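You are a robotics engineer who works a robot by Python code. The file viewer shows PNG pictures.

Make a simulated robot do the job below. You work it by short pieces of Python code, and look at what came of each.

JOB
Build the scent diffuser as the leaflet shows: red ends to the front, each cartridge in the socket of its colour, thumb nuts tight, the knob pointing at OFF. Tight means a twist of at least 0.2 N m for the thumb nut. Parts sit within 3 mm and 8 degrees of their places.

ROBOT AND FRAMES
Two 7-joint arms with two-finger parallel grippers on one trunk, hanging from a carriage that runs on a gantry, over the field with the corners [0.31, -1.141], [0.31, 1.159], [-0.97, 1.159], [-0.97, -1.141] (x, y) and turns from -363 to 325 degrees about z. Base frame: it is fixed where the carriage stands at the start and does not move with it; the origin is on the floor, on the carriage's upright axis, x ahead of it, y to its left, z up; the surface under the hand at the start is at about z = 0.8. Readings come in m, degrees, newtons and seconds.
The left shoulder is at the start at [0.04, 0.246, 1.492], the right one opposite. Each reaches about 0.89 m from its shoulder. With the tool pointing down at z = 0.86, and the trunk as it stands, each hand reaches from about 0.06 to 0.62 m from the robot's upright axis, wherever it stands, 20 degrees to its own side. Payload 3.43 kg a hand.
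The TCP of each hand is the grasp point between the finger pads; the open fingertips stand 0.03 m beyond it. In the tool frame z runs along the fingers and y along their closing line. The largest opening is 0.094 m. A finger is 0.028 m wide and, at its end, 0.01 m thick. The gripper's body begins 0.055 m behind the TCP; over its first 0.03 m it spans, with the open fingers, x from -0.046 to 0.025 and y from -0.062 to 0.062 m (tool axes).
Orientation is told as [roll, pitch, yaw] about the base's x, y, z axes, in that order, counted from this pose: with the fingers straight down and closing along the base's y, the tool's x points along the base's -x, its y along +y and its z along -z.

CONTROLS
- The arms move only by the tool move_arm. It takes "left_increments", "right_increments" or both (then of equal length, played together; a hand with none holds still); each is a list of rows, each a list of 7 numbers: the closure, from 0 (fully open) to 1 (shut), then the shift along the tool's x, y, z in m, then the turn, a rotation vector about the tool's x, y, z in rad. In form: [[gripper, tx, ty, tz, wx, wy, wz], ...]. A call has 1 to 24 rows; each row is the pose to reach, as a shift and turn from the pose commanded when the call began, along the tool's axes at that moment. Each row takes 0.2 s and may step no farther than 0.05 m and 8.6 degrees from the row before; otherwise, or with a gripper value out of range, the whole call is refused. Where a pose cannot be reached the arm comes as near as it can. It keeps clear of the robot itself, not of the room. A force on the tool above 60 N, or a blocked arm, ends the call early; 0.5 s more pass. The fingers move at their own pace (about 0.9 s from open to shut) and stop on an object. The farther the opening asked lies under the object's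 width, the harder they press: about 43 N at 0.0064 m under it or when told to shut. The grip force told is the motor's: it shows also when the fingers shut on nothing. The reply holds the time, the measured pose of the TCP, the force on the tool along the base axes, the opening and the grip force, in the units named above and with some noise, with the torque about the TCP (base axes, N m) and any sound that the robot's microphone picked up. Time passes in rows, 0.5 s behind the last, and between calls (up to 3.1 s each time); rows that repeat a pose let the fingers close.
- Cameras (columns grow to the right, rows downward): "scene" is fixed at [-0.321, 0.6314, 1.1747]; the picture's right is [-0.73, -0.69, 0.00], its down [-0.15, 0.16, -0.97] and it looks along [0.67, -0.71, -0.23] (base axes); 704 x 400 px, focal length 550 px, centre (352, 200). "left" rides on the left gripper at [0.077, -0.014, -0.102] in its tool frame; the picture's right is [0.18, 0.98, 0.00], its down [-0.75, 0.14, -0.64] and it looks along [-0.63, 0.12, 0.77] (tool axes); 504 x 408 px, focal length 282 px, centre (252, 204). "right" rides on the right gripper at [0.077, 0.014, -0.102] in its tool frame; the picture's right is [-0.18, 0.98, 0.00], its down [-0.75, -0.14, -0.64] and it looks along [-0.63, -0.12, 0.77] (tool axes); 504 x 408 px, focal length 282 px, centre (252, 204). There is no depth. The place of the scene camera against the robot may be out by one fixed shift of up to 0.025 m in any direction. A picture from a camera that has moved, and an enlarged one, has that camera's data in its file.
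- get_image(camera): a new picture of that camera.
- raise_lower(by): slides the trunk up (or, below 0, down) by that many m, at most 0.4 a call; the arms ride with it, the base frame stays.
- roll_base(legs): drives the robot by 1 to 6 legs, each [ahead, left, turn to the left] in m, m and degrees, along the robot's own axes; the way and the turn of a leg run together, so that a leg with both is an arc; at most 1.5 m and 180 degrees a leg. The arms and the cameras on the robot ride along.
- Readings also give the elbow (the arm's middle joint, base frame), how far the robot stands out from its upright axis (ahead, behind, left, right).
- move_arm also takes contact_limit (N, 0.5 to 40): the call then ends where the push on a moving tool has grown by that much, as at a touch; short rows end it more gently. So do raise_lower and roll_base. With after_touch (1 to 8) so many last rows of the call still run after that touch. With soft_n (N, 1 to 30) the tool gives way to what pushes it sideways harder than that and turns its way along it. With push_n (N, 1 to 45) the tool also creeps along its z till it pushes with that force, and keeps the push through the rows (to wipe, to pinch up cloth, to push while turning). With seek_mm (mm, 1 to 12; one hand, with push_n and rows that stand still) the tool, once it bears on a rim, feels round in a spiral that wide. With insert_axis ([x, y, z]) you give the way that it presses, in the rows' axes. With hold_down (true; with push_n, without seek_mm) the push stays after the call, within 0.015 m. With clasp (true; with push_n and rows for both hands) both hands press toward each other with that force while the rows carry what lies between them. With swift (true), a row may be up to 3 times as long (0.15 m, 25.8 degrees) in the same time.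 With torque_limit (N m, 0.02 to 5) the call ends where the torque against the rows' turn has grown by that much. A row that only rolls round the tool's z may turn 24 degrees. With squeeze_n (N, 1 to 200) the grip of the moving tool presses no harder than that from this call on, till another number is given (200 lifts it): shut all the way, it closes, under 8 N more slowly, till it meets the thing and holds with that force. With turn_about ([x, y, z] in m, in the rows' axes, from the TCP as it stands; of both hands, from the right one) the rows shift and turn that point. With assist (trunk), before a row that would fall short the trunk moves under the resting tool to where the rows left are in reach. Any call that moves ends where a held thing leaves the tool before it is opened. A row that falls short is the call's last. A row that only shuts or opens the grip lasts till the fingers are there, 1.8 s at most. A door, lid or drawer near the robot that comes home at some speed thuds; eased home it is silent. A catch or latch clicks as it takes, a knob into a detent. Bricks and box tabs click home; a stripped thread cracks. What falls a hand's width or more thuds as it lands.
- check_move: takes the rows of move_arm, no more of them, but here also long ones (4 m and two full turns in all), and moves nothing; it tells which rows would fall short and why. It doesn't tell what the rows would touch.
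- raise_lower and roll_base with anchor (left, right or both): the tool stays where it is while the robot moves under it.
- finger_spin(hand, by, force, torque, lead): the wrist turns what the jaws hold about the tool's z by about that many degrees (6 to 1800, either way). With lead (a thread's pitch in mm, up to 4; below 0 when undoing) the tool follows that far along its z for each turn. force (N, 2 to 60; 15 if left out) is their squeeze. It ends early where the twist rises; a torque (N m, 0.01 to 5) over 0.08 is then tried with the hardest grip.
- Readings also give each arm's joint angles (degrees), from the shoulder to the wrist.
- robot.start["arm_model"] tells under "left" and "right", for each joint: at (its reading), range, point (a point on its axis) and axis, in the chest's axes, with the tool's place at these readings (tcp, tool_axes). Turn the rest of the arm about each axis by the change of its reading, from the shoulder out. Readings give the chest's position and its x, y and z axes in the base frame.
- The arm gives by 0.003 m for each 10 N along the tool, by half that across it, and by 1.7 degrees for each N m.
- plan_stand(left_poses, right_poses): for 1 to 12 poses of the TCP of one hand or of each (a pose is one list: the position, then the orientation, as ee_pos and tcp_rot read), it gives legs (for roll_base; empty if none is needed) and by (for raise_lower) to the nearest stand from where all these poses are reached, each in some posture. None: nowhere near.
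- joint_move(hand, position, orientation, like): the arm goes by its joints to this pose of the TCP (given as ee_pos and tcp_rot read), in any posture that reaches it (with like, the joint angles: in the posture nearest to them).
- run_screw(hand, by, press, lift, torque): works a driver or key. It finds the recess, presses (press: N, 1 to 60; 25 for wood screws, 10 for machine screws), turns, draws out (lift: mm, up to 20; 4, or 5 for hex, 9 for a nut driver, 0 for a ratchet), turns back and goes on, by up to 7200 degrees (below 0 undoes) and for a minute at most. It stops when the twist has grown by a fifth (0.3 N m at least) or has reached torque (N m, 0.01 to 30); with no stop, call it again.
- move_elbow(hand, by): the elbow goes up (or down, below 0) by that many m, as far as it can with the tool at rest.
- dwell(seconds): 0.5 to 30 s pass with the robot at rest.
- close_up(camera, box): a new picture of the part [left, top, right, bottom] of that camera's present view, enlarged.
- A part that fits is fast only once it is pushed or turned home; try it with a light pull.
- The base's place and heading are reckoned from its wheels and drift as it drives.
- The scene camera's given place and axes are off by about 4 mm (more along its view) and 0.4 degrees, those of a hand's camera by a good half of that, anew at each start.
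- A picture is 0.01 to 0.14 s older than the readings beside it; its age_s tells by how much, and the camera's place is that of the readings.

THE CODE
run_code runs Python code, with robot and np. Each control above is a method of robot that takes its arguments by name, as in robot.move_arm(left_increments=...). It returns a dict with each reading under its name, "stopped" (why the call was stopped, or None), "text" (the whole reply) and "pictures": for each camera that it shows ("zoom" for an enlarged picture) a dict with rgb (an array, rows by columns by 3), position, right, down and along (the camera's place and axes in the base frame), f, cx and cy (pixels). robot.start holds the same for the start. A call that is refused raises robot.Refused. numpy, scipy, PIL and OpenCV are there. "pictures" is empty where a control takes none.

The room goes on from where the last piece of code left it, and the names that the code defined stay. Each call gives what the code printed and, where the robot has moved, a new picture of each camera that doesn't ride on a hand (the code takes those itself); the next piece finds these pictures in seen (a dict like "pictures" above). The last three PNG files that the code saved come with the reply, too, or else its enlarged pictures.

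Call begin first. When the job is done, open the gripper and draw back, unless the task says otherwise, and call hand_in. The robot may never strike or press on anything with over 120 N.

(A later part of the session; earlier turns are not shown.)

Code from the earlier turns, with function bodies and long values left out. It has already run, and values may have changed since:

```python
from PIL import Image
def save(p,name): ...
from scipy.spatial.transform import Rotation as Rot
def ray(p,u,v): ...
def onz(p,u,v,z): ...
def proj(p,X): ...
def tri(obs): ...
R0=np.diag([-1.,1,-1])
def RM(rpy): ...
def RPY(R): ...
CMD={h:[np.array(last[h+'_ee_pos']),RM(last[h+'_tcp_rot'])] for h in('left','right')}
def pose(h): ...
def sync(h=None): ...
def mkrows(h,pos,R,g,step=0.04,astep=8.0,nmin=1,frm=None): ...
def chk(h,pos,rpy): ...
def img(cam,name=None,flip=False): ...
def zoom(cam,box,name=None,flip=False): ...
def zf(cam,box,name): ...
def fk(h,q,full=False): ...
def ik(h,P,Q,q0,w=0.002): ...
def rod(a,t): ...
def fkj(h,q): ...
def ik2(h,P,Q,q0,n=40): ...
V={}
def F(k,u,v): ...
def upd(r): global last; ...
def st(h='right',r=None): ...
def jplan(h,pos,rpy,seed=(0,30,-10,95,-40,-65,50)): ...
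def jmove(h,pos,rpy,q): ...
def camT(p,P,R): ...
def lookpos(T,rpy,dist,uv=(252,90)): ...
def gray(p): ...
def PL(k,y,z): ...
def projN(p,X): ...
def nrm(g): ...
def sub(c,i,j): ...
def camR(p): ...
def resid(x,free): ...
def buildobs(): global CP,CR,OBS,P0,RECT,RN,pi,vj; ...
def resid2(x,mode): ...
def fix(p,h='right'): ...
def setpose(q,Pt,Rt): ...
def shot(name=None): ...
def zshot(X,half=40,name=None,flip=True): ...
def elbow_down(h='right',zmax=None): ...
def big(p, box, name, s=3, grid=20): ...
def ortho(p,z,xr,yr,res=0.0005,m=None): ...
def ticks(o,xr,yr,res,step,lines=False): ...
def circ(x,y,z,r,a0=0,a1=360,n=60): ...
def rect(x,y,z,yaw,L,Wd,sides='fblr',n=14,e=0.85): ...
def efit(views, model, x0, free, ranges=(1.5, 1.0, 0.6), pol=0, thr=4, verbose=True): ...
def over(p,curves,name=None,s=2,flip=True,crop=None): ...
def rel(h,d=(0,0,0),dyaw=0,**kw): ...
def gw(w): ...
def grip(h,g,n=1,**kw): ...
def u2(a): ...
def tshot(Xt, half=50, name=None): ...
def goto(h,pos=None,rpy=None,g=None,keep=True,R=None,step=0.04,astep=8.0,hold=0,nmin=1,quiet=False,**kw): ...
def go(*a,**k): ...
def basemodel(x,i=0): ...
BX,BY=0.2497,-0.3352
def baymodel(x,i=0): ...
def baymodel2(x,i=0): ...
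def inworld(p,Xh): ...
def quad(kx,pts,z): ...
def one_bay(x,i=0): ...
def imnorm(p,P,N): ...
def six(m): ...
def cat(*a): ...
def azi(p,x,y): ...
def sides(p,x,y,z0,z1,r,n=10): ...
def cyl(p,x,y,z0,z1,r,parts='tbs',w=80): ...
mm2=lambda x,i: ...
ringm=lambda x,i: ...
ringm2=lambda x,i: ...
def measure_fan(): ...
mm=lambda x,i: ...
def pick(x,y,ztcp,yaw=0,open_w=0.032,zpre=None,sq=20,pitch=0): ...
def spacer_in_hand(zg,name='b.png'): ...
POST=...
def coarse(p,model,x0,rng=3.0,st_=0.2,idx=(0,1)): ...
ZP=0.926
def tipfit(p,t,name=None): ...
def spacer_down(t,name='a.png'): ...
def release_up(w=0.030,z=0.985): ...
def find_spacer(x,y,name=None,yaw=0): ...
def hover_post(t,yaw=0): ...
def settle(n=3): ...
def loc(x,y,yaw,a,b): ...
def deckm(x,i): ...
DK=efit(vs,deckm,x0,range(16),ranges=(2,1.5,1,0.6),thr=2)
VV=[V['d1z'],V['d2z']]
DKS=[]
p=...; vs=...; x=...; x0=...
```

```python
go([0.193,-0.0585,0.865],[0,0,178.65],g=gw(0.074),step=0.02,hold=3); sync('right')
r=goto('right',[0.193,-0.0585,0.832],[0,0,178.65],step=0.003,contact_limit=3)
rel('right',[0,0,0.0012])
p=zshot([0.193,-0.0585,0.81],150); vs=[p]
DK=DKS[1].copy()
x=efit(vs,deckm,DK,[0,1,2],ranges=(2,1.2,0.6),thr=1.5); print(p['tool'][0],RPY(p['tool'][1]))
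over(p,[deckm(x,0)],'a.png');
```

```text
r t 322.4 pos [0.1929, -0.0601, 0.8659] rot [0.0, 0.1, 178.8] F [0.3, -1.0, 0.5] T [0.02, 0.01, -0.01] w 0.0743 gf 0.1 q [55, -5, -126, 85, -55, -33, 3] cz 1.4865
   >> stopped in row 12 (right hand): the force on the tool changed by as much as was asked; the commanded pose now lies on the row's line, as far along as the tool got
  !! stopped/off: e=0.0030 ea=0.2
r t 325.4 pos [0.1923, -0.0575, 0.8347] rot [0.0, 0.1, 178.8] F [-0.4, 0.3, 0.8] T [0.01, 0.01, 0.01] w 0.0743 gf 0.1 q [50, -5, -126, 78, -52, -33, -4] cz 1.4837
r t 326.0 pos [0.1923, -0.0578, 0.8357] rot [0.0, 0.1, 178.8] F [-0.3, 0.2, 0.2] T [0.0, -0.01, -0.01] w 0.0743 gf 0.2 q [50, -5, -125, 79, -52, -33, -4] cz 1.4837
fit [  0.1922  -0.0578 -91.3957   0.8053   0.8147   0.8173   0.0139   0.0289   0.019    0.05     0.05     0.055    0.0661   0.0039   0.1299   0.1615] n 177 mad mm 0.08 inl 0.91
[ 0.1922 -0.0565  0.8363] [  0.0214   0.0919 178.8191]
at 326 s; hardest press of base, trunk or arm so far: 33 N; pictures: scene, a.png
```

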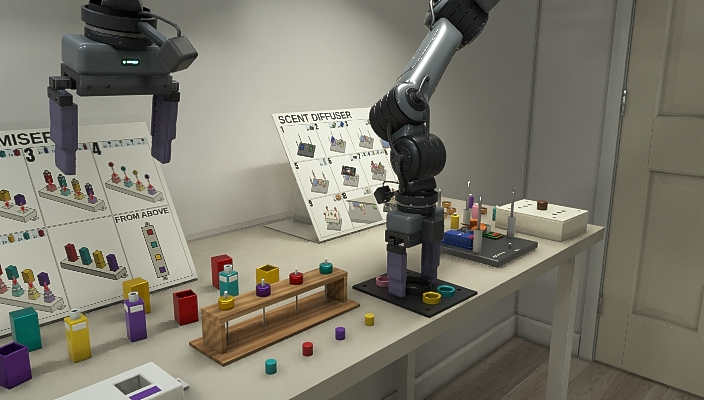

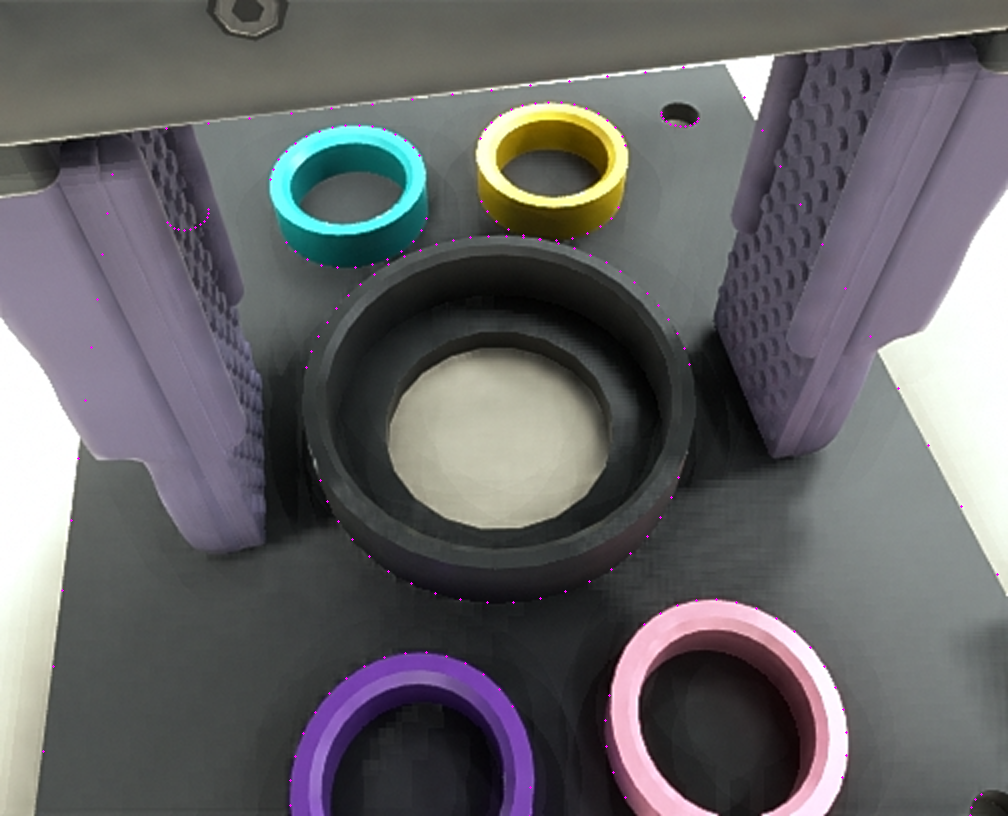

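```python
rel('right',[0,-0.0012,0],quiet=True)
grip('right',1.0,squeeze_n=30); grip('right',1.0,n=2); zg=pose('right')[0][2]
rel('right',[0,0,0.015],step=0.005,hold=3)
def xf(m,R,t):
    P,N=six(m); return P@R.T+t,np.c_[N[:,:3]@R.T,N[:,3:]@R.T]
def deck_local(campos,edges='fbr'):
    # deck frame: origin on top face centre
    p=dict(position=campos); out=[rect(0,0,0,0,0.1299,0.1615,edges)] if edges else []
    for a in(1,-1):
        for b in(1,-1):
            cx,cy=a*.019,b*.05; az=azi(p,cx,cy)
            out+=[circ(cx,cy,0.0094,0.0139,az-80,az+80,16),circ(cx,cy,0,0.0139,az+110,az+250,12)]
            cx,cy=a*.05,b*(.055 if a>0 else .066); az=azi(p,cx,cy)
            out+=[circ(cx,cy,0,0.004,az+95,az+265,12)]
    az=azi(p,0,0); out+=[circ(0,0,0.012,0.0289,az-50,az+50,20),circ(0,0,0,0.0289,az+130,az+230,20)]
    return cat(*out)
def T6(x): return Rot.from_euler('xyz',x[3:6],degrees=True).as_matrix(),np.array(x[:3])
def fit6(p,local,x0,free=range(6),ranges=(2,1.2,0.6),name=None,**k):
    R,t=T6(x0); m=local(R.T@(p['position']-t)); mm=lambda x,i: xf(m,*T6(x))
    x=efit([p],mm,x0,free,ranges=ranges,thr=1.5,**k)
    if name: over(p,[mm(x,0)],name)
    return x
def hshot(box,name=None):
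    p=fix(zoom('right',box,name,True)); return p,setpose(p,np.zeros(3),R0)
_,ph=hshot([77,0,427,283])
HD=fit6(ph,lambda c:deck_local(c,'fb'),[0,0,0.8053-zg,0,0,89.8],name='a.png')
```

```text
r t 328.4 pos [0.1949, -0.0601, 0.8354] rot [-0.1, 0.1, 178.8] F [-0.1, -0.1, 0.0] T [-0.14, -0.04, 0.08] w 0.0576 gf 25.1 q [50, -5, -126, 79, -52, -34, -4] cz 1.4837
r t 328.9 pos [0.1949, -0.06, 0.8354] rot [0.0, 0.1, 178.8] F [0.1, -0.6, 1.8] T [0.33, -0.09, -0.01] w 0.0576 gf 25.5 q [50, -5, -125, 79, -52, -34, -4] cz 1.4837
r t 330.2 pos [0.1939, -0.0589, 0.8509] rot [0.0, 0.1, 178.8] F [-0.3, 0.5, -0.6] T [0.04, 0.0, -0.01] w 0.0576 gf 25.4 q [51, -4, -124, 82, -54, -34, -2] cz 1.4837
fit [ 0.0001 -0.0001 -0.0305 -0.059  -0.2935 89.8109] n 197 mad mm 0.05 inl 0.95
at 330 s; hardest press of base, trunk or arm so far: 33 N; pictures: scene, a.png
```

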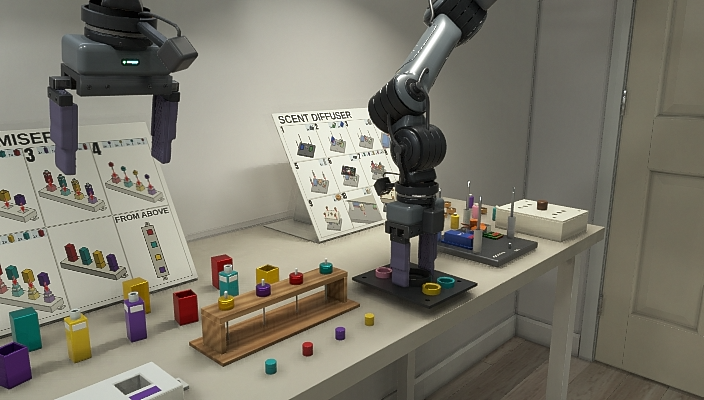

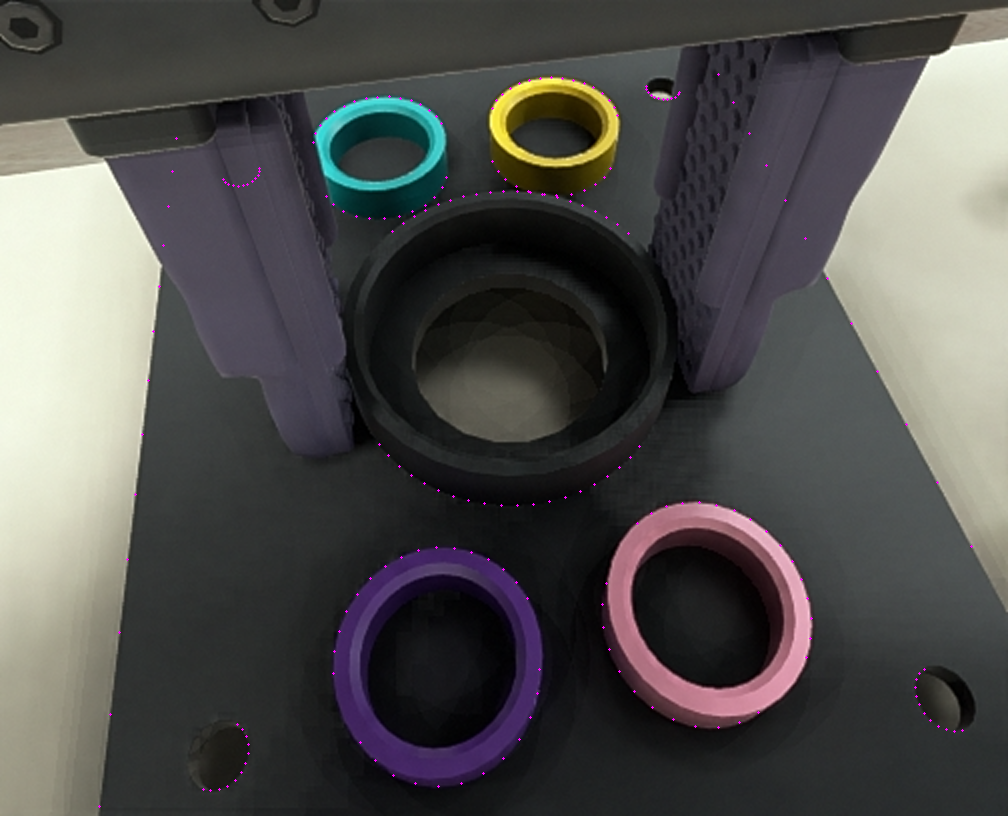

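```python
go([0.21,-0.07,0.985],step=0.02,quiet=True)
go([0.25,-0.22,0.985],[0,0,230],step=0.02,astep=5,quiet=True)
go([BX,BY,0.985],[0,0,270.2],step=0.02,astep=5,hold=3); sync('right')
go([BX,BY,0.970],[0,0,270.2],step=0.004,hold=2,contact_limit=3)
pw,ph=hshot([77,0,427,283])
HD=fit6(ph,lambda c:deck_local(c,'fb'),HD,name='a.png')
zoom('scene',[415,150,545,245],'c.png');
```

```text
r t 337.2 pos [0.2505, -0.3348, 0.9846] rot [-0.2, 0.0, -90.3] F [0.5, -0.2, -1.0] T [0.0, 0.01, -0.01] w 0.0576 gf 25.0 q [73, 50, -125, 124, -53, -34, -114] cz 1.485
r t 338.6 pos [0.2486, -0.3344, 0.9701] rot [-0.2, 0.1, -89.7] F [0.8, 0.9, -0.4] T [0.0, 0.0, 0.0] w 0.0576 gf 24.5 q [71, 49, -125, 122, -50, -35, -117] cz 1.485
fit [ 0.0002 -0.0001 -0.0305 -0.0707 -0.2998 89.8073] n 190 mad mm 0.06 inl 0.92
at 339 s; hardest press of base, trunk or arm so far: 33 N; pictures: scene, a.png, c.png
```

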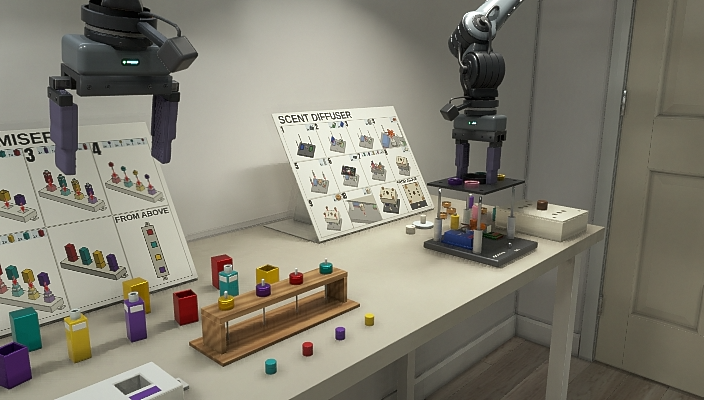

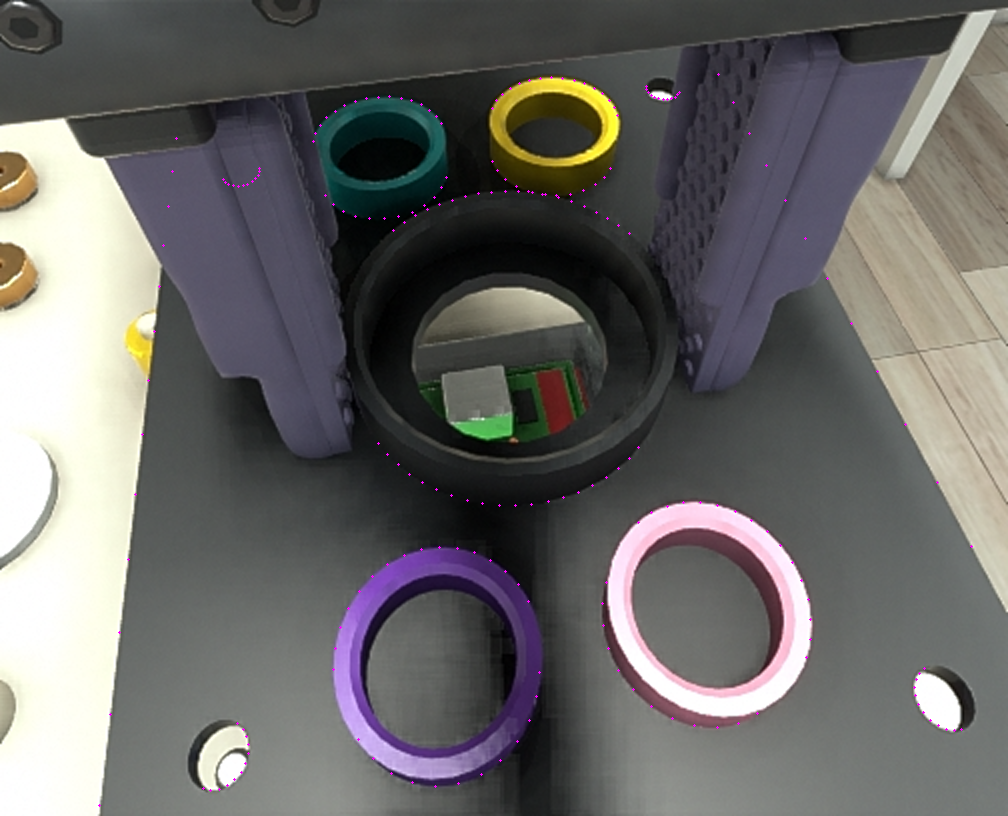

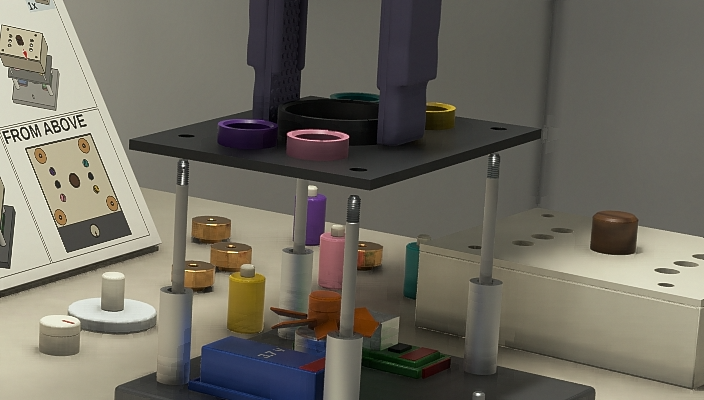

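```python
POST['FR']=np.array([BX-0.05,BY-0.066]);POST['FL']=np.array([BX-0.05,BY+0.066])
rel('right',[0.0005,-0.0003,-0.0065],step=0.002,hold=2,contact_limit=3)
def holes_world(p,H,z=0):
    R,t=T6(H); return {k_:inworld(p,R@np.array([*(POST[k_]-[BX,BY]),z])+t) for k_ in POST}
def look_holes(H,keys=('RL','FL'),zl=-0.005):
    ims=[];out={}
    for k_ in keys:
        p=zshot([*POST[k_],ZP],42); hw=holes_world(p,H,zl)[k_]; out[k_]=(p,hw)
        im=over(p,[circ(*POST[k_],ZP,0.002,n=12),circ(*hw,0.004,n=24)],s=2)
        u,v=projN(p,hw); u=int(1007-2*u);v=int(815-2*v); u=np.clip(u,200,808);v=np.clip(v,200,616)
        ims.append(im[v-200:v+200,u-200:u+200]); print(k_,'hole',hw,'post nominal',POST[k_])
    Image.fromarray(np.hstack(ims)).save('a.png'); return out
LH=look_holes(HD)
zoom('scene',[420,165,530,225],'c.png');
```

```text
r t 340.0 pos [0.249, -0.3365, 0.9644] rot [-0.2, 0.1, -89.7] F [0.4, 0.6, -1.3] T [0.01, -0.01, 0.0] w 0.0576 gf 25.4 q [70, 49, -125, 121, -49, -35, -118] cz 1.485
RL hole [ 0.298  -0.2812  0.9289] post nominal [ 0.2997 -0.2802]
FL hole [ 0.198  -0.2703  0.9287] post nominal [ 0.1997 -0.2692]
at 340 s; hardest press of base, trunk or arm so far: 33 N; pictures: scene, a.png, c.png
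```

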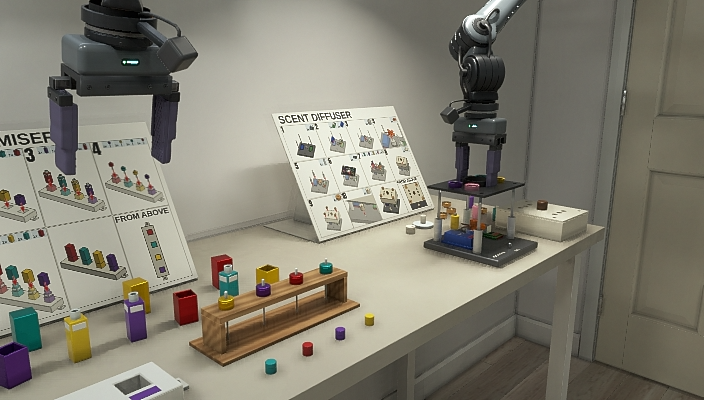

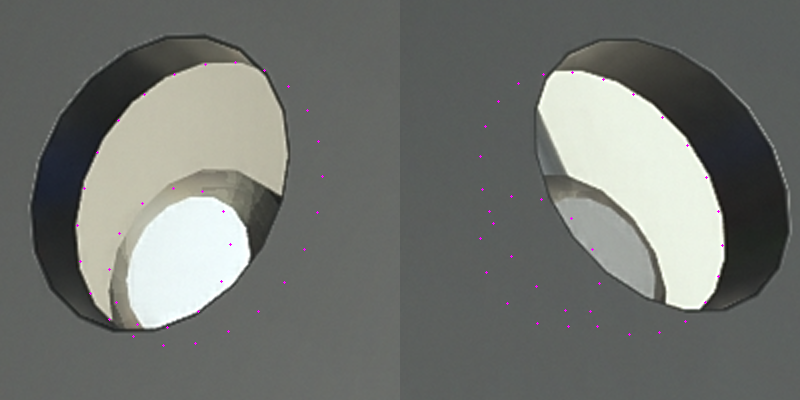

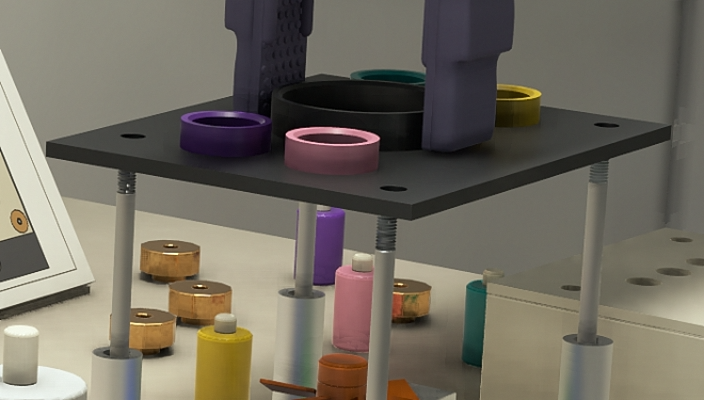

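```python
def tips_fit(LH,x0,keys=('RL','FL'),arcs=None):
    vs=[LH[k_][0] for k_ in keys]
    def mm(x,i):
        c=loc(x[0],x[1],x[3],*(POST[keys[i]]-[BX,BY])); a=arcs[i] if arcs else (0,360)
        return circ(c[0],c[1],x[2],0.002,a[0],a[1],30)
    return vs,mm
def unflip2(p,uc,vc,hw):
    u,v=projN(p,hw); u=np.clip(int(1007-2*u),200,808);v=np.clip(int(815-2*v),200,616)
    return (1007-(u-200+uc)+0.5)/2-0.5,(815-(v-200+vc)+0.5)/2-0.5
for z in(0.926,0.927,0.928):
    a=onz(LH['RL'][0],*unflip2(LH['RL'][0],189,264,LH['RL'][1]),z); b=onz(LH['FL'][0],*unflip2(LH['FL'][0],597-400,260,LH['FL'][1]),z)
    print(z,a,b,np.linalg.norm(a-b),np.hypot(.1,.011),(a-LH['RL'][1])*1e3,(b-LH['FL'][1])*1e3)
```

```text
0.926 [ 0.2991 -0.2799  0.926 ] [ 0.1977 -0.2689  0.926 ] 0.10195529406735451 0.10060318086422516 [ 1.0648  1.3132 -2.9394] [-0.2794  1.4617 -2.7199]
0.927 [ 0.2988 -0.2797  0.927 ] [ 0.1982 -0.2688  0.927 ] 0.10121354712068537 0.10060318086422516 [ 0.8011  1.4643 -1.9394] [ 0.1944  1.5327 -1.7199]
0.928 [ 0.2985 -0.2796  0.928 ] [ 0.1986 -0.2687  0.928 ] 0.10047180017401625 0.10060318086422516 [ 0.5375  1.6155 -0.9394] [ 0.6681  1.6037 -0.7199]
at 340 s; hardest press of base, trunk or arm so far: 33 N; pictures: none, as the robot has not moved
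```

```python
rel('right',[0.0006,0.0016,0.0],hold=2)
LH=look_holes(HD)
r=rel('right',[0,0,-0.012],step=0.0015,contact_limit=4)
print('deck bottom',pose('right')[0][2]-0.0355)
zoom('scene',[420,165,530,225],'c.png');
```

```text
r t 340.7 pos [0.2514, -0.3344, 0.9637] rot [-0.2, 0.1, -89.7] F [1.1, -0.7, -1.0] T [-0.03, -0.02, 0.0] w 0.0576 gf 25.2 q [70, 49, -125, 120, -50, -34, -117] cz 1.485
RL hole [ 0.3004 -0.2787  0.9279] post nominal [ 0.2997 -0.2802]
FL hole [ 0.2004 -0.2677  0.9277] post nominal [ 0.1997 -0.2692]
r t 342.6 pos [0.2503, -0.3337, 0.9527] rot [-0.1, 0.1, -89.7] F [0.3, -0.4, -1.2] T [0.02, -0.02, 0.0] w 0.0576 gf 25.4 q [69, 48, -125, 118, -48, -35, -119] cz 1.485
deck bottom 0.9172
at 343 s; hardest press of base, trunk or arm so far: 33 N; pictures: scene, a.png, c.png
```

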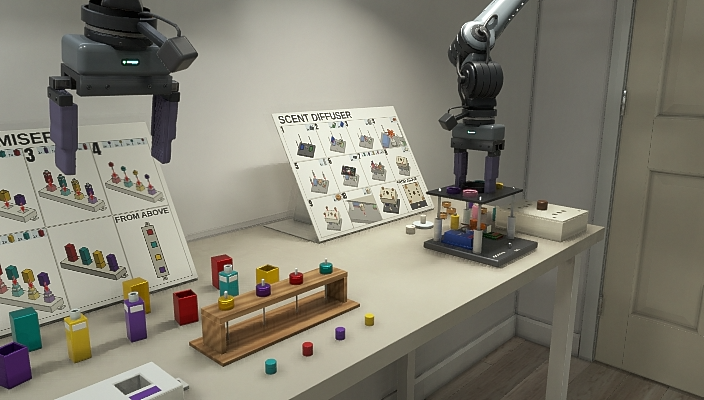

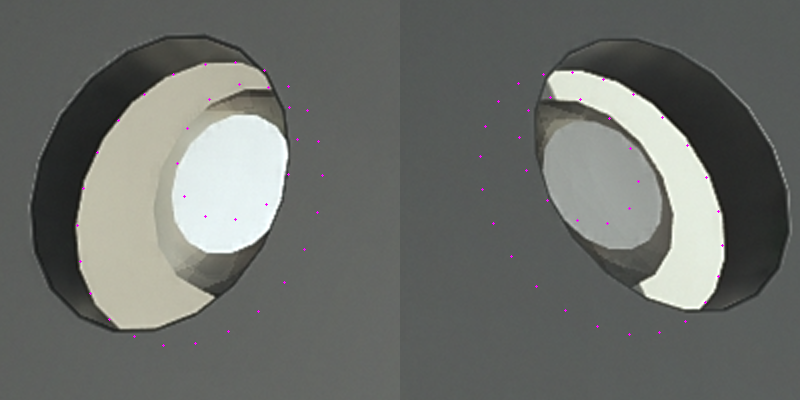

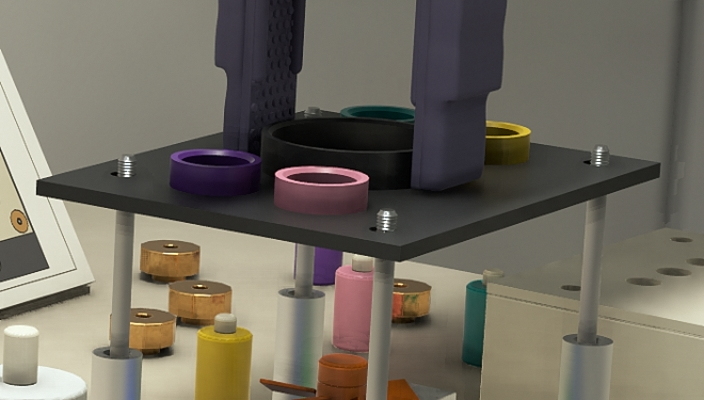

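```python
rel('right',[-0.0005,-0.0004,-0.002],quiet=True)
r=rel('right',[0,0,-0.060],step=0.003,contact_limit=6)
print('deck bottom',pose('right')[0][2]-0.0355)
zoom('scene',[415,170,545,275],'c.png');
pw,ph=hshot([77,0,427,283])
H2=fit6(ph,lambda c:deck_local(c,'fb'),HD,name='a.png')
```

```text
>> stopped in row 20 (right hand): the force on the tool changed by as much as was asked; the commanded pose now lies on the row's line, as far along as the tool got
  !! stopped/off: e=0.0088 ea=0.2
r t 347.6 pos [0.2509, -0.3358, 0.8981] rot [-0.1, 0.1, -89.7] F [0.1, -0.3, 1.4] T [0.0, -0.09, -0.01] w 0.0576 gf 25.0 q [61, 46, -123, 109, -41, -35, -127] cz 1.486
deck bottom 0.8626
fit [ 0.0002 -0.0001 -0.0305  0.0664 -0.2727 89.8156] n 187 mad mm 0.05 inl 0.95
at 348 s; hardest press of base, trunk or arm so far: 33 N; pictures: scene, c.png, a.png
```

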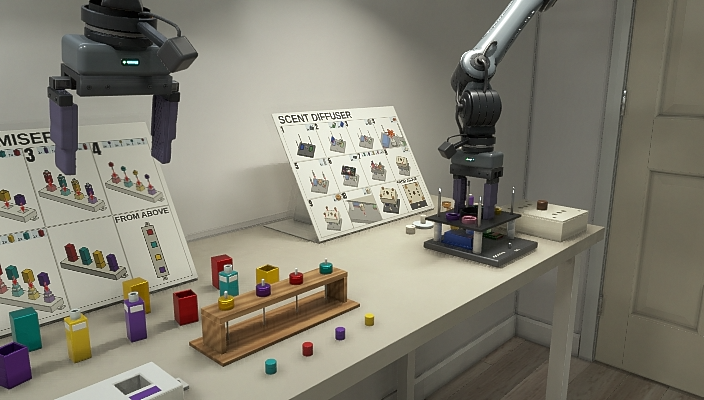

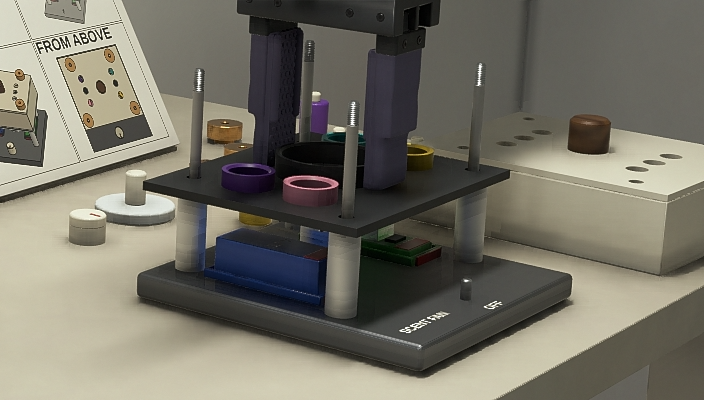

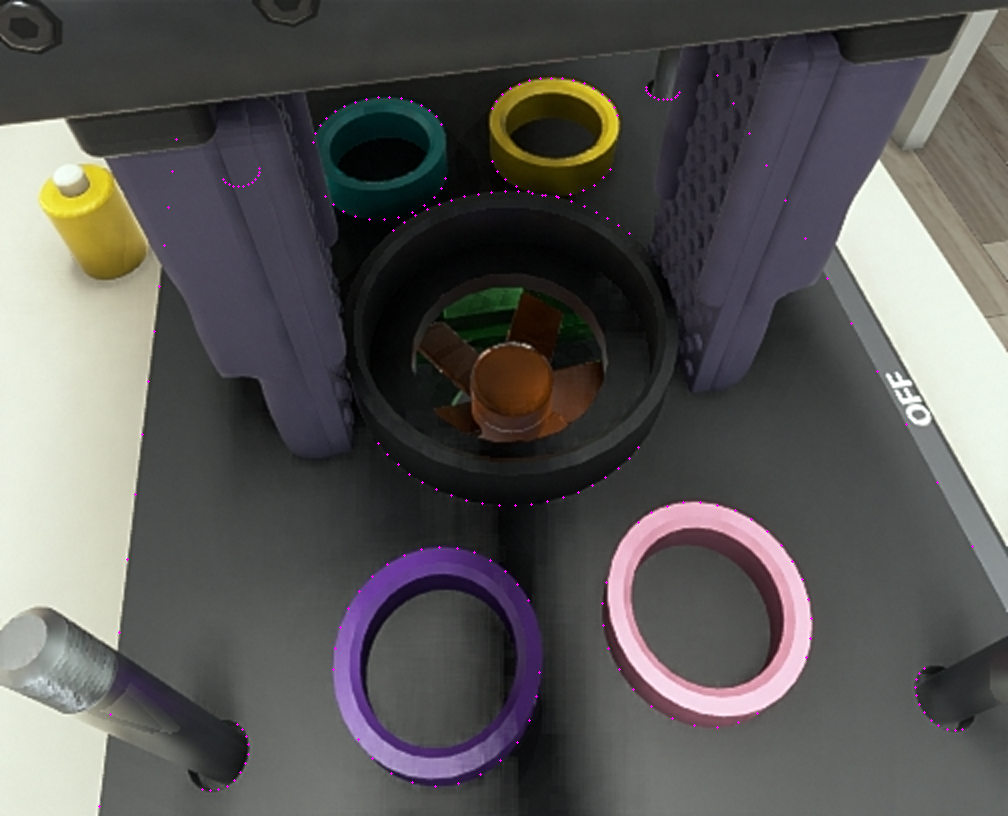

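```python
release_up(0.072,0.99)
go([0.28,-0.42,0.995],[0,0,140],quiet=True)
go([0.30,-0.55,0.99],[0,0,0],g=gw(0.06),quiet=True)
go([0.315,-0.56,0.93],[0,0,0],hold=3); sync('right')
V['c1']=zshot([0.345,-0.555,0.82],75,'a.png')
V['c1f']=shot('b.png')
```

```text
r t 348.4 pos [0.2509, -0.3359, 0.898] rot [-0.1, 0.1, -89.7] F [-0.3, 0.2, 0.5] T [-0.03, 0.0, 0.0] w 0.0722 gf 0.0 q [61, 46, -123, 109, -41, -35, -127] cz 1.486
r t 359.4 pos [0.3166, -0.5595, 0.9307] rot [0.0, 0.0, 0.5] F [0.1, -0.2, 0.0] T [0.0, -0.01, 0.02] w 0.0605 gf 0.1 q [53, 72, -101, 95, -44, -15, 108] cz 1.4859
at 359 s; hardest press of base, trunk or arm so far: 33 N; pictures: scene, a.png, b.png
```

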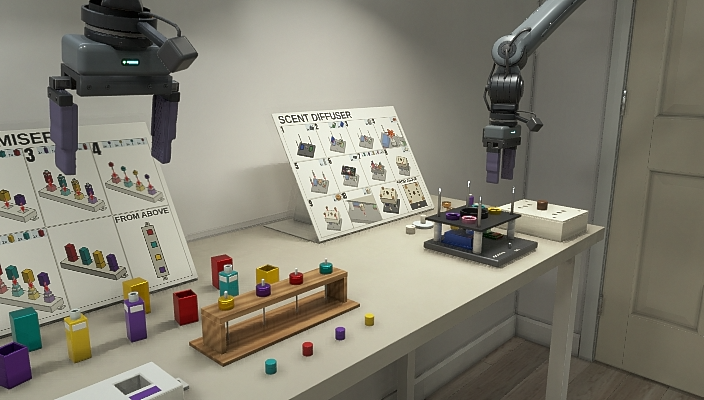

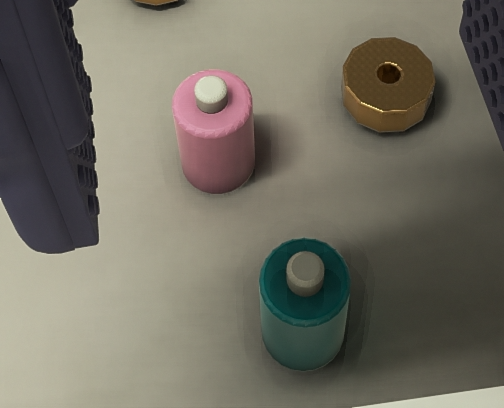

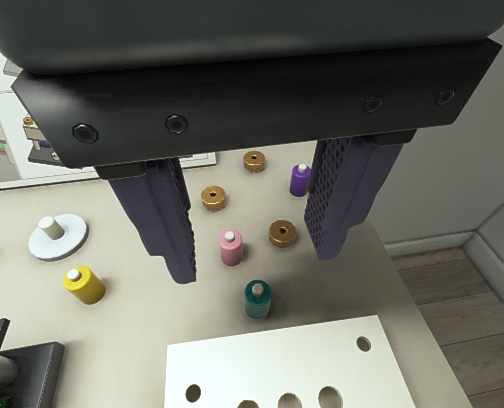

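```python
p=V['c1']
for c0 in((304,282),(213,103)):
    c=onz(*F('c1',*c0),0.829)
    mm=lambda x,i: cyl(p,x[0],x[1],0.8,x[2],x[3])
    x=efit([p],mm,[c[0],c[1],0.829,0.01],[0,1,2,3],ranges=(2.5,1.5,0.7),thr=2)
    over(p,[mm(x,0)],'a.png',s=1)
    o,d=ray(*F('c1',*((305,268) if c0[0]==304 else (211,89)))); t=(x[0]-o[0])/d[0]; print('wick top',o+t*d)
c=onz(*F('c1',389,73),0.811)
mm=lambda x,i: cyl(p,x[0],x[1],0.8,x[2],x[3],'tb')
x=efit([p],mm,[c[0],c[1],0.811,0.0125],[0,1,2,3],ranges=(2.5,1.5,0.7),thr=2)
```

```text
fit [ 0.3204 -0.5625  0.8281  0.01  ] n 67 mad mm 0.07 inl 0.96
wick top [ 0.3204 -0.5627  0.8351]
fit [ 0.3693 -0.5482  0.8289  0.01  ] n 65 mad mm 0.04 inl 1.00
wick top [ 0.3693 -0.5484  0.8348]
fit [ 0.3823 -0.5982  0.8102  0.0126] n 48 mad mm 0.08 inl 0.96
at 359 s; hardest press of base, trunk or arm so far: 33 N; pictures: a.png
```

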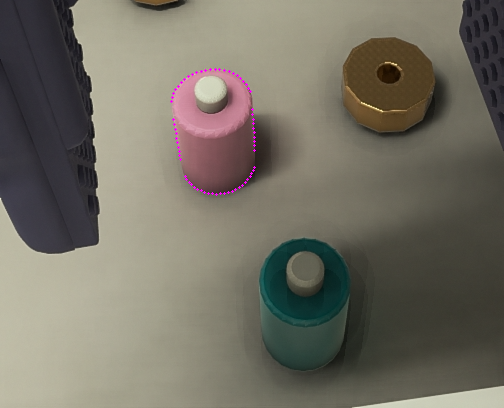

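```python
ZD=0.8672
SOCK={'teal':np.array([BX+.019,BY-.05]),'yellow':np.array([BX-.019,BY-.05]),'purple':np.array([BX+.019,BY+.05]),'pink':np.array([BX-.019,BY+.05])}
def cart_in_hand(zg):
    _,p=tshot([0.0,0,-0.03],55); zt=0.8285-zg; zb=0.8-zg
    mm=lambda x,i: cat(circ(x[0],x[1],zt,0.01,-65,0,20),circ(x[0],x[1],zb,0.01,115,230,30))
    x=coarse(p,mm,[0,-0.0003],2.5); x=efit([p],mm,x,[0,1],ranges=(0.8,0.5),thr=2)
    return np.array([x[0],x[1],zb]),over(p,[mm(x,0)],s=1)
def sockfit(t,yaw):
    p=zshot([t[0]-0.005*u2(yaw)[0],t[1]-0.005*u2(yaw)[1],ZD+0.009],45); az=azi(p,*t)
    mm=lambda x,i: cat(circ(x[0],x[1],ZD+0.0094,0.0139,az+125,az+270,36),circ(x[0],x[1],ZD,0.0139,az+115,az+245,30))
    x=coarse(p,mm,t,3); x=efit([p],mm,x,[0,1],ranges=(0.6,0.4),thr=2)
    return p,x,over(p,[mm(x,0)],s=1)
def place_cart(t,H,yaw=10):
    P=CMD['right'][0]; go([P[0],P[1],0.99],step=0.03,quiet=True)
    o=Rot.from_euler('z',yaw,degrees=True).apply([H[0],H[1],0])
    go([t[0]-o[0],t[1]-o[1],0.99],[0,0,yaw],hold=3,quiet=True); sync('right')
    go([t[0]-o[0],t[1]-o[1],ZD+0.0094+0.012-H[2]],[0,0,yaw],step=0.008,contact_limit=4,hold=2)
    p,x,im=sockfit(t,yaw); b=inworld(p,H); d=np.array([x[0],x[1],ZD+0.0094])-b; print('offset mm',d*1e3)
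    assert np.hypot(*d[:2])<0.005
    rel('right',[d[0],d[1],d[2]+0.005],step=0.005,hold=1,quiet=True)
    if np.hypot(*d[:2])>0.001:
        p,x,im=sockfit(t,yaw); b=inworld(p,H); d=np.array([x[0],x[1],ZD+0.0094])-b; print('offset mm',d*1e3)
        if np.hypot(*d[:2])>0.0005: rel('right',[d[0],d[1],-0.001],quiet=True)
    r=rel('right',[0,0,-0.021],step=0.0015,contact_limit=9)
    print('bottom',pose('right')[0][2]+H[2])
    return im
zg=pick(0.3204,-0.5625,0.846,open_w=0.034,zpre=0.885)
rel('right',[0,0,0.02],step=0.01,quiet=True)
HC,im1=cart_in_hand(zg)
im2=place_cart(SOCK['teal'],HC,0)
im3=over(zshot([*SOCK['teal'],0.88],55),[],s=1)
Image.fromarray(np.hstack([im1,im2,im3])).save('a.png')
```

```text
r t 364.4 pos [0.3195, -0.5615, 0.8471] rot [0.2, -0.2, -0.1] F [-0.6, 0.2, -0.2] T [0.01, -0.02, -0.01] w 0.019 gf 16.5 q [47, 62, -105, 79, -34, -10, 105] cz 1.4847
fit [ 0.0008 -0.0005] n 33 mad mm 0.05 inl 0.91
r t 371.2 pos [0.2674, -0.3845, 0.9331] rot [-0.3, 0.0, 0.4] F [-0.3, 0.2, 0.0] T [-0.02, 0.04, -0.01] w 0.0185 gf 17.8 q [51, 59, -103, 113, -51, -35, 133] cz 1.4856
fit [ 0.2684 -0.3861] n 65 mad mm 0.06 inl 1.00
offset mm [ 0.0723 -1.1091 -9.1346]
fit [ 0.2685 -0.3859] n 64 mad mm 0.08 inl 0.98
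offset mm [ 0.9933 -0.1616 -6.3768]
   >> stopped in row 13 (right hand): the force on the tool changed by as much as was asked; the commanded pose now lies on the row's line, as far along as the tool got
  !! stopped/off: e=0.0045 ea=0.5
r t 375.5 pos [0.2696, -0.385, 0.9139] rot [-0.3, 0.0, 0.4] F [-0.4, 0.2, 1.5] T [0.0, 0.0, 0.02] w 0.0185 gf 19.0 q [49, 58, -103, 109, -48, -34, 130] cz 1.4855
bottom 0.8668000000000001
at 375 s; hardest press of base, trunk or arm so far: 33 N; pictures: scene, a.png
```

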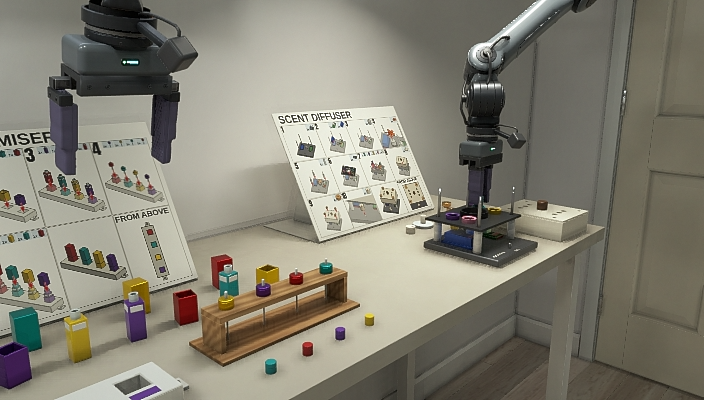

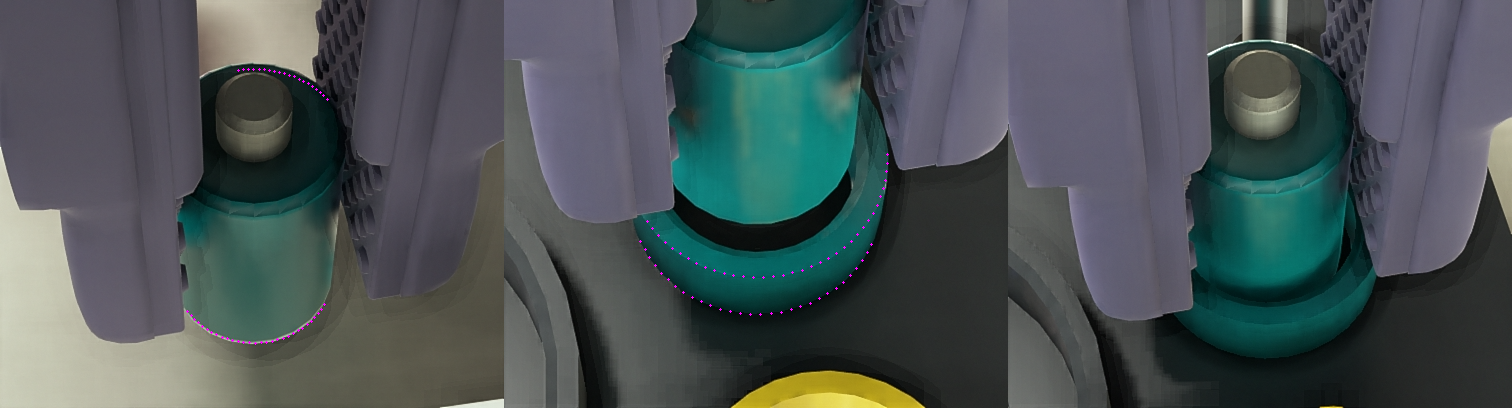

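```python
def find_cart(x,y,yaw=0,z=0.905):
    c=np.array([x,y,0])-0.012*u2(yaw)
    go([c[0],c[1],0.985],[0,0,yaw],g=gw(0.05),quiet=True)
    go([c[0],c[1],z],[0,0,yaw],hold=3,step=0.025,quiet=True); sync('right')
    p=zshot([x,y,0.818],55)
    mm=lambda x,i: cyl(p,x[0],x[1],0.8,0.8288,0.01)
    x=coarse(p,mm,[x,y],9,0.3); x=efit([p],mm,x,[0,1],ranges=(0.8,0.5),thr=2)
    return x,over(p,[mm(x,0)],s=1)
release_up(0.029)
x,im0=find_cart(0.437,-0.631,0)
Image.fromarray(im0).save('a.png'); st()
chk('right',[x[0],x[1],0.846],[0,0,0])
```

```text
r t 376.2 pos [0.2696, -0.385, 0.9139] rot [-0.4, 0.0, 0.3] F [-0.2, 0.4, 0.6] T [0.02, 0.01, 0.0] w 0.0287 gf 0.0 q [49, 58, -103, 109, -48, -34, 130] cz 1.4855
fit [ 0.4379 -0.6313] n 66 mad mm 0.05 inl 1.00
r t 381.7 pos [0.4226, -0.6301, 0.9027] rot [-0.1, -0.1, -0.2] F [0.1, -0.1, 0.8] T [-0.01, 0.0, 0.01] w 0.05 gf 0.1 q [54, 57, -97, 60, -48, 1, 95] cz 1.4855
every row is in reach
at 382 s; hardest press of base, trunk or arm so far: 33 N; pictures: scene, a.png
```

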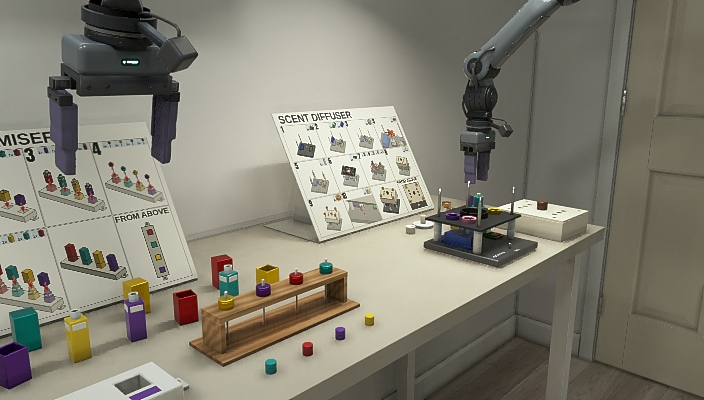

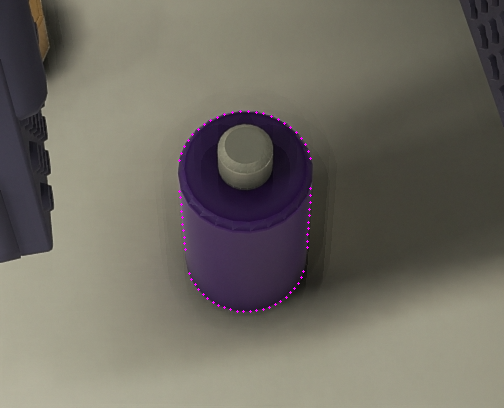

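```python
def do_cart(x,col,pyaw,yaw,im0=None):
    zg=pick(x[0],x[1],0.846,open_w=0.034,zpre=0.885,yaw=pyaw)
    rel('right',[0,0,0.02],step=0.01,quiet=True)
    HC,im1=cart_in_hand(zg)
    im2=place_cart(SOCK[col],HC,yaw)
    im3=over(zshot([*SOCK[col],0.88],55),[],s=1)
    Image.fromarray(np.hstack([im1,im2,im3])).save('a.png')
    return pose('right')[0][2]+HC[2]
zb=do_cart(x,'purple',0,5)
```

```text
r t 386.4 pos [0.4385, -0.6309, 0.8484] rot [0.0, 0.2, 0.5] F [-0.3, 0.0, 0.1] T [0.0, 0.02, 0.03] w 0.0189 gf 20.7 q [50, 44, -99, 37, -45, 9, 89] cz 1.4856
fit [-0.0001 -0.0006] n 50 mad mm 0.13 inl 0.96
r t 394.1 pos [0.2687, -0.2852, 0.9378] rot [0.1, 0.1, 5.0] F [0.4, 0.1, 0.0] T [0.02, -0.01, 0.01] w 0.0189 gf 20.7 q [52, 44, -102, 112, -61, -39, 146] cz 1.4837
fit [ 0.2681 -0.2857] n 62 mad mm 0.07 inl 1.00
offset mm [ -0.2979  -0.2757 -12.9402]
   >> stopped in row 14 (right hand): the force on the tool changed by as much as was asked; the commanded pose now lies on the row's line, as far along as the tool got
  !! stopped/off: e=0.0072 ea=0.1
r t 398.4 pos [0.2687, -0.2855, 0.9152] rot [0.1, 0.1, 5.0] F [0.0, 0.8, 1.0] T [-0.01, 0.0, 0.01] w 0.0189 gf 20.9 q [50, 43, -103, 108, -57, -39, 142] cz 1.4836
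bottom 0.8668
at 398 s; hardest press of base, trunk or arm so far: 33 N; pictures: scene, a.png
```

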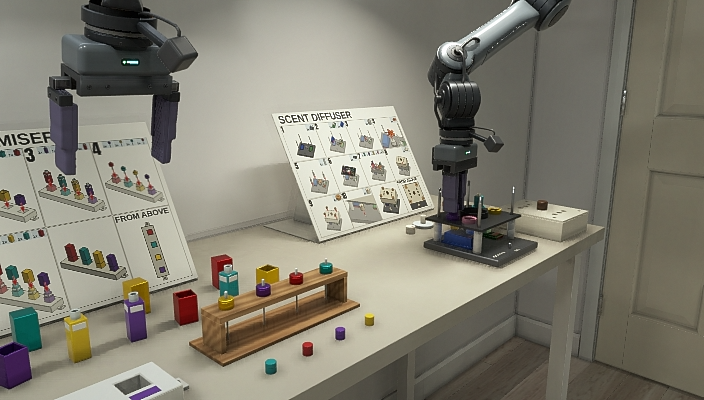

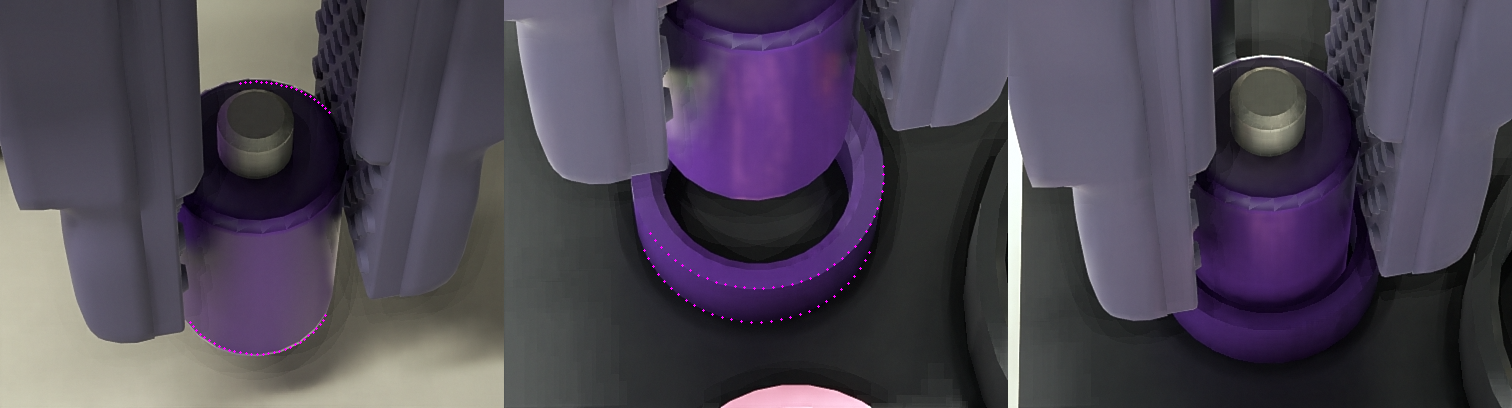

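```python
release_up(0.029)
x,im0=find_cart(0.355,-0.431,12,z=0.91); Image.fromarray(im0).save('b.png')
assert np.hypot(x[0]-0.355,x[1]+0.431)<0.006
zb=do_cart(x,'yellow',12,0)
```

```text
r t 399.2 pos [0.2683, -0.2857, 0.9154] rot [0.1, 0.1, 5.0] F [0.2, 0.0, -1.2] T [0.0, 0.0, -0.05] w 0.0287 gf 0.0 q [50, 43, -103, 108, -57, -39, 141] cz 1.4837
fit [ 0.355  -0.4298] n 67 mad mm 0.06 inl 0.99
r t 408.6 pos [0.3545, -0.4284, 0.8463] rot [-0.2, -0.2, 12.0] F [0.4, -0.2, -0.3] T [-0.03, 0.02, 0.0] w 0.0189 gf 16.9 q [48, 49, -101, 82, -42, -21, 105] cz 1.4852
fit [ 0.0013 -0.0003] n 43 mad mm 0.04 inl 0.84
r t 414.9 pos [0.2301, -0.3833, 0.9357] rot [-0.1, -0.2, -0.4] F [0.0, 0.6, -0.1] T [0.01, -0.03, 0.01] w 0.0189 gf 17.1 q [47, 62, -102, 118, -48, -39, 132] cz 1.486
fit [ 0.2303 -0.3861] n 66 mad mm 0.06 inl 1.00
offset mm [ -0.4686  -1.8241 -12.836 ]
fit [ 0.2306 -0.3856] n 65 mad mm 0.06 inl 0.98
offset mm [ 0.1136 -0.8306 -5.5284]
   >> stopped in row 14 (right hand): the force on the tool changed by as much as was asked; the commanded pose now lies on the row's line, as far along as the tool got
  !! stopped/off: e=0.0079 ea=0.5
r t 419.5 pos [0.2282, -0.3861, 0.9128] rot [-0.1, -0.2, -0.4] F [0.6, -0.4, 1.0] T [0.02, -0.06, -0.02] w 0.0189 gf 17.0 q [44, 61, -103, 114, -44, -39, 128] cz 1.4859
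bottom 0.8664999999999999
at 419 s; hardest press of base, trunk or arm so far: 33 N; pictures: scene, b.png, a.png
```

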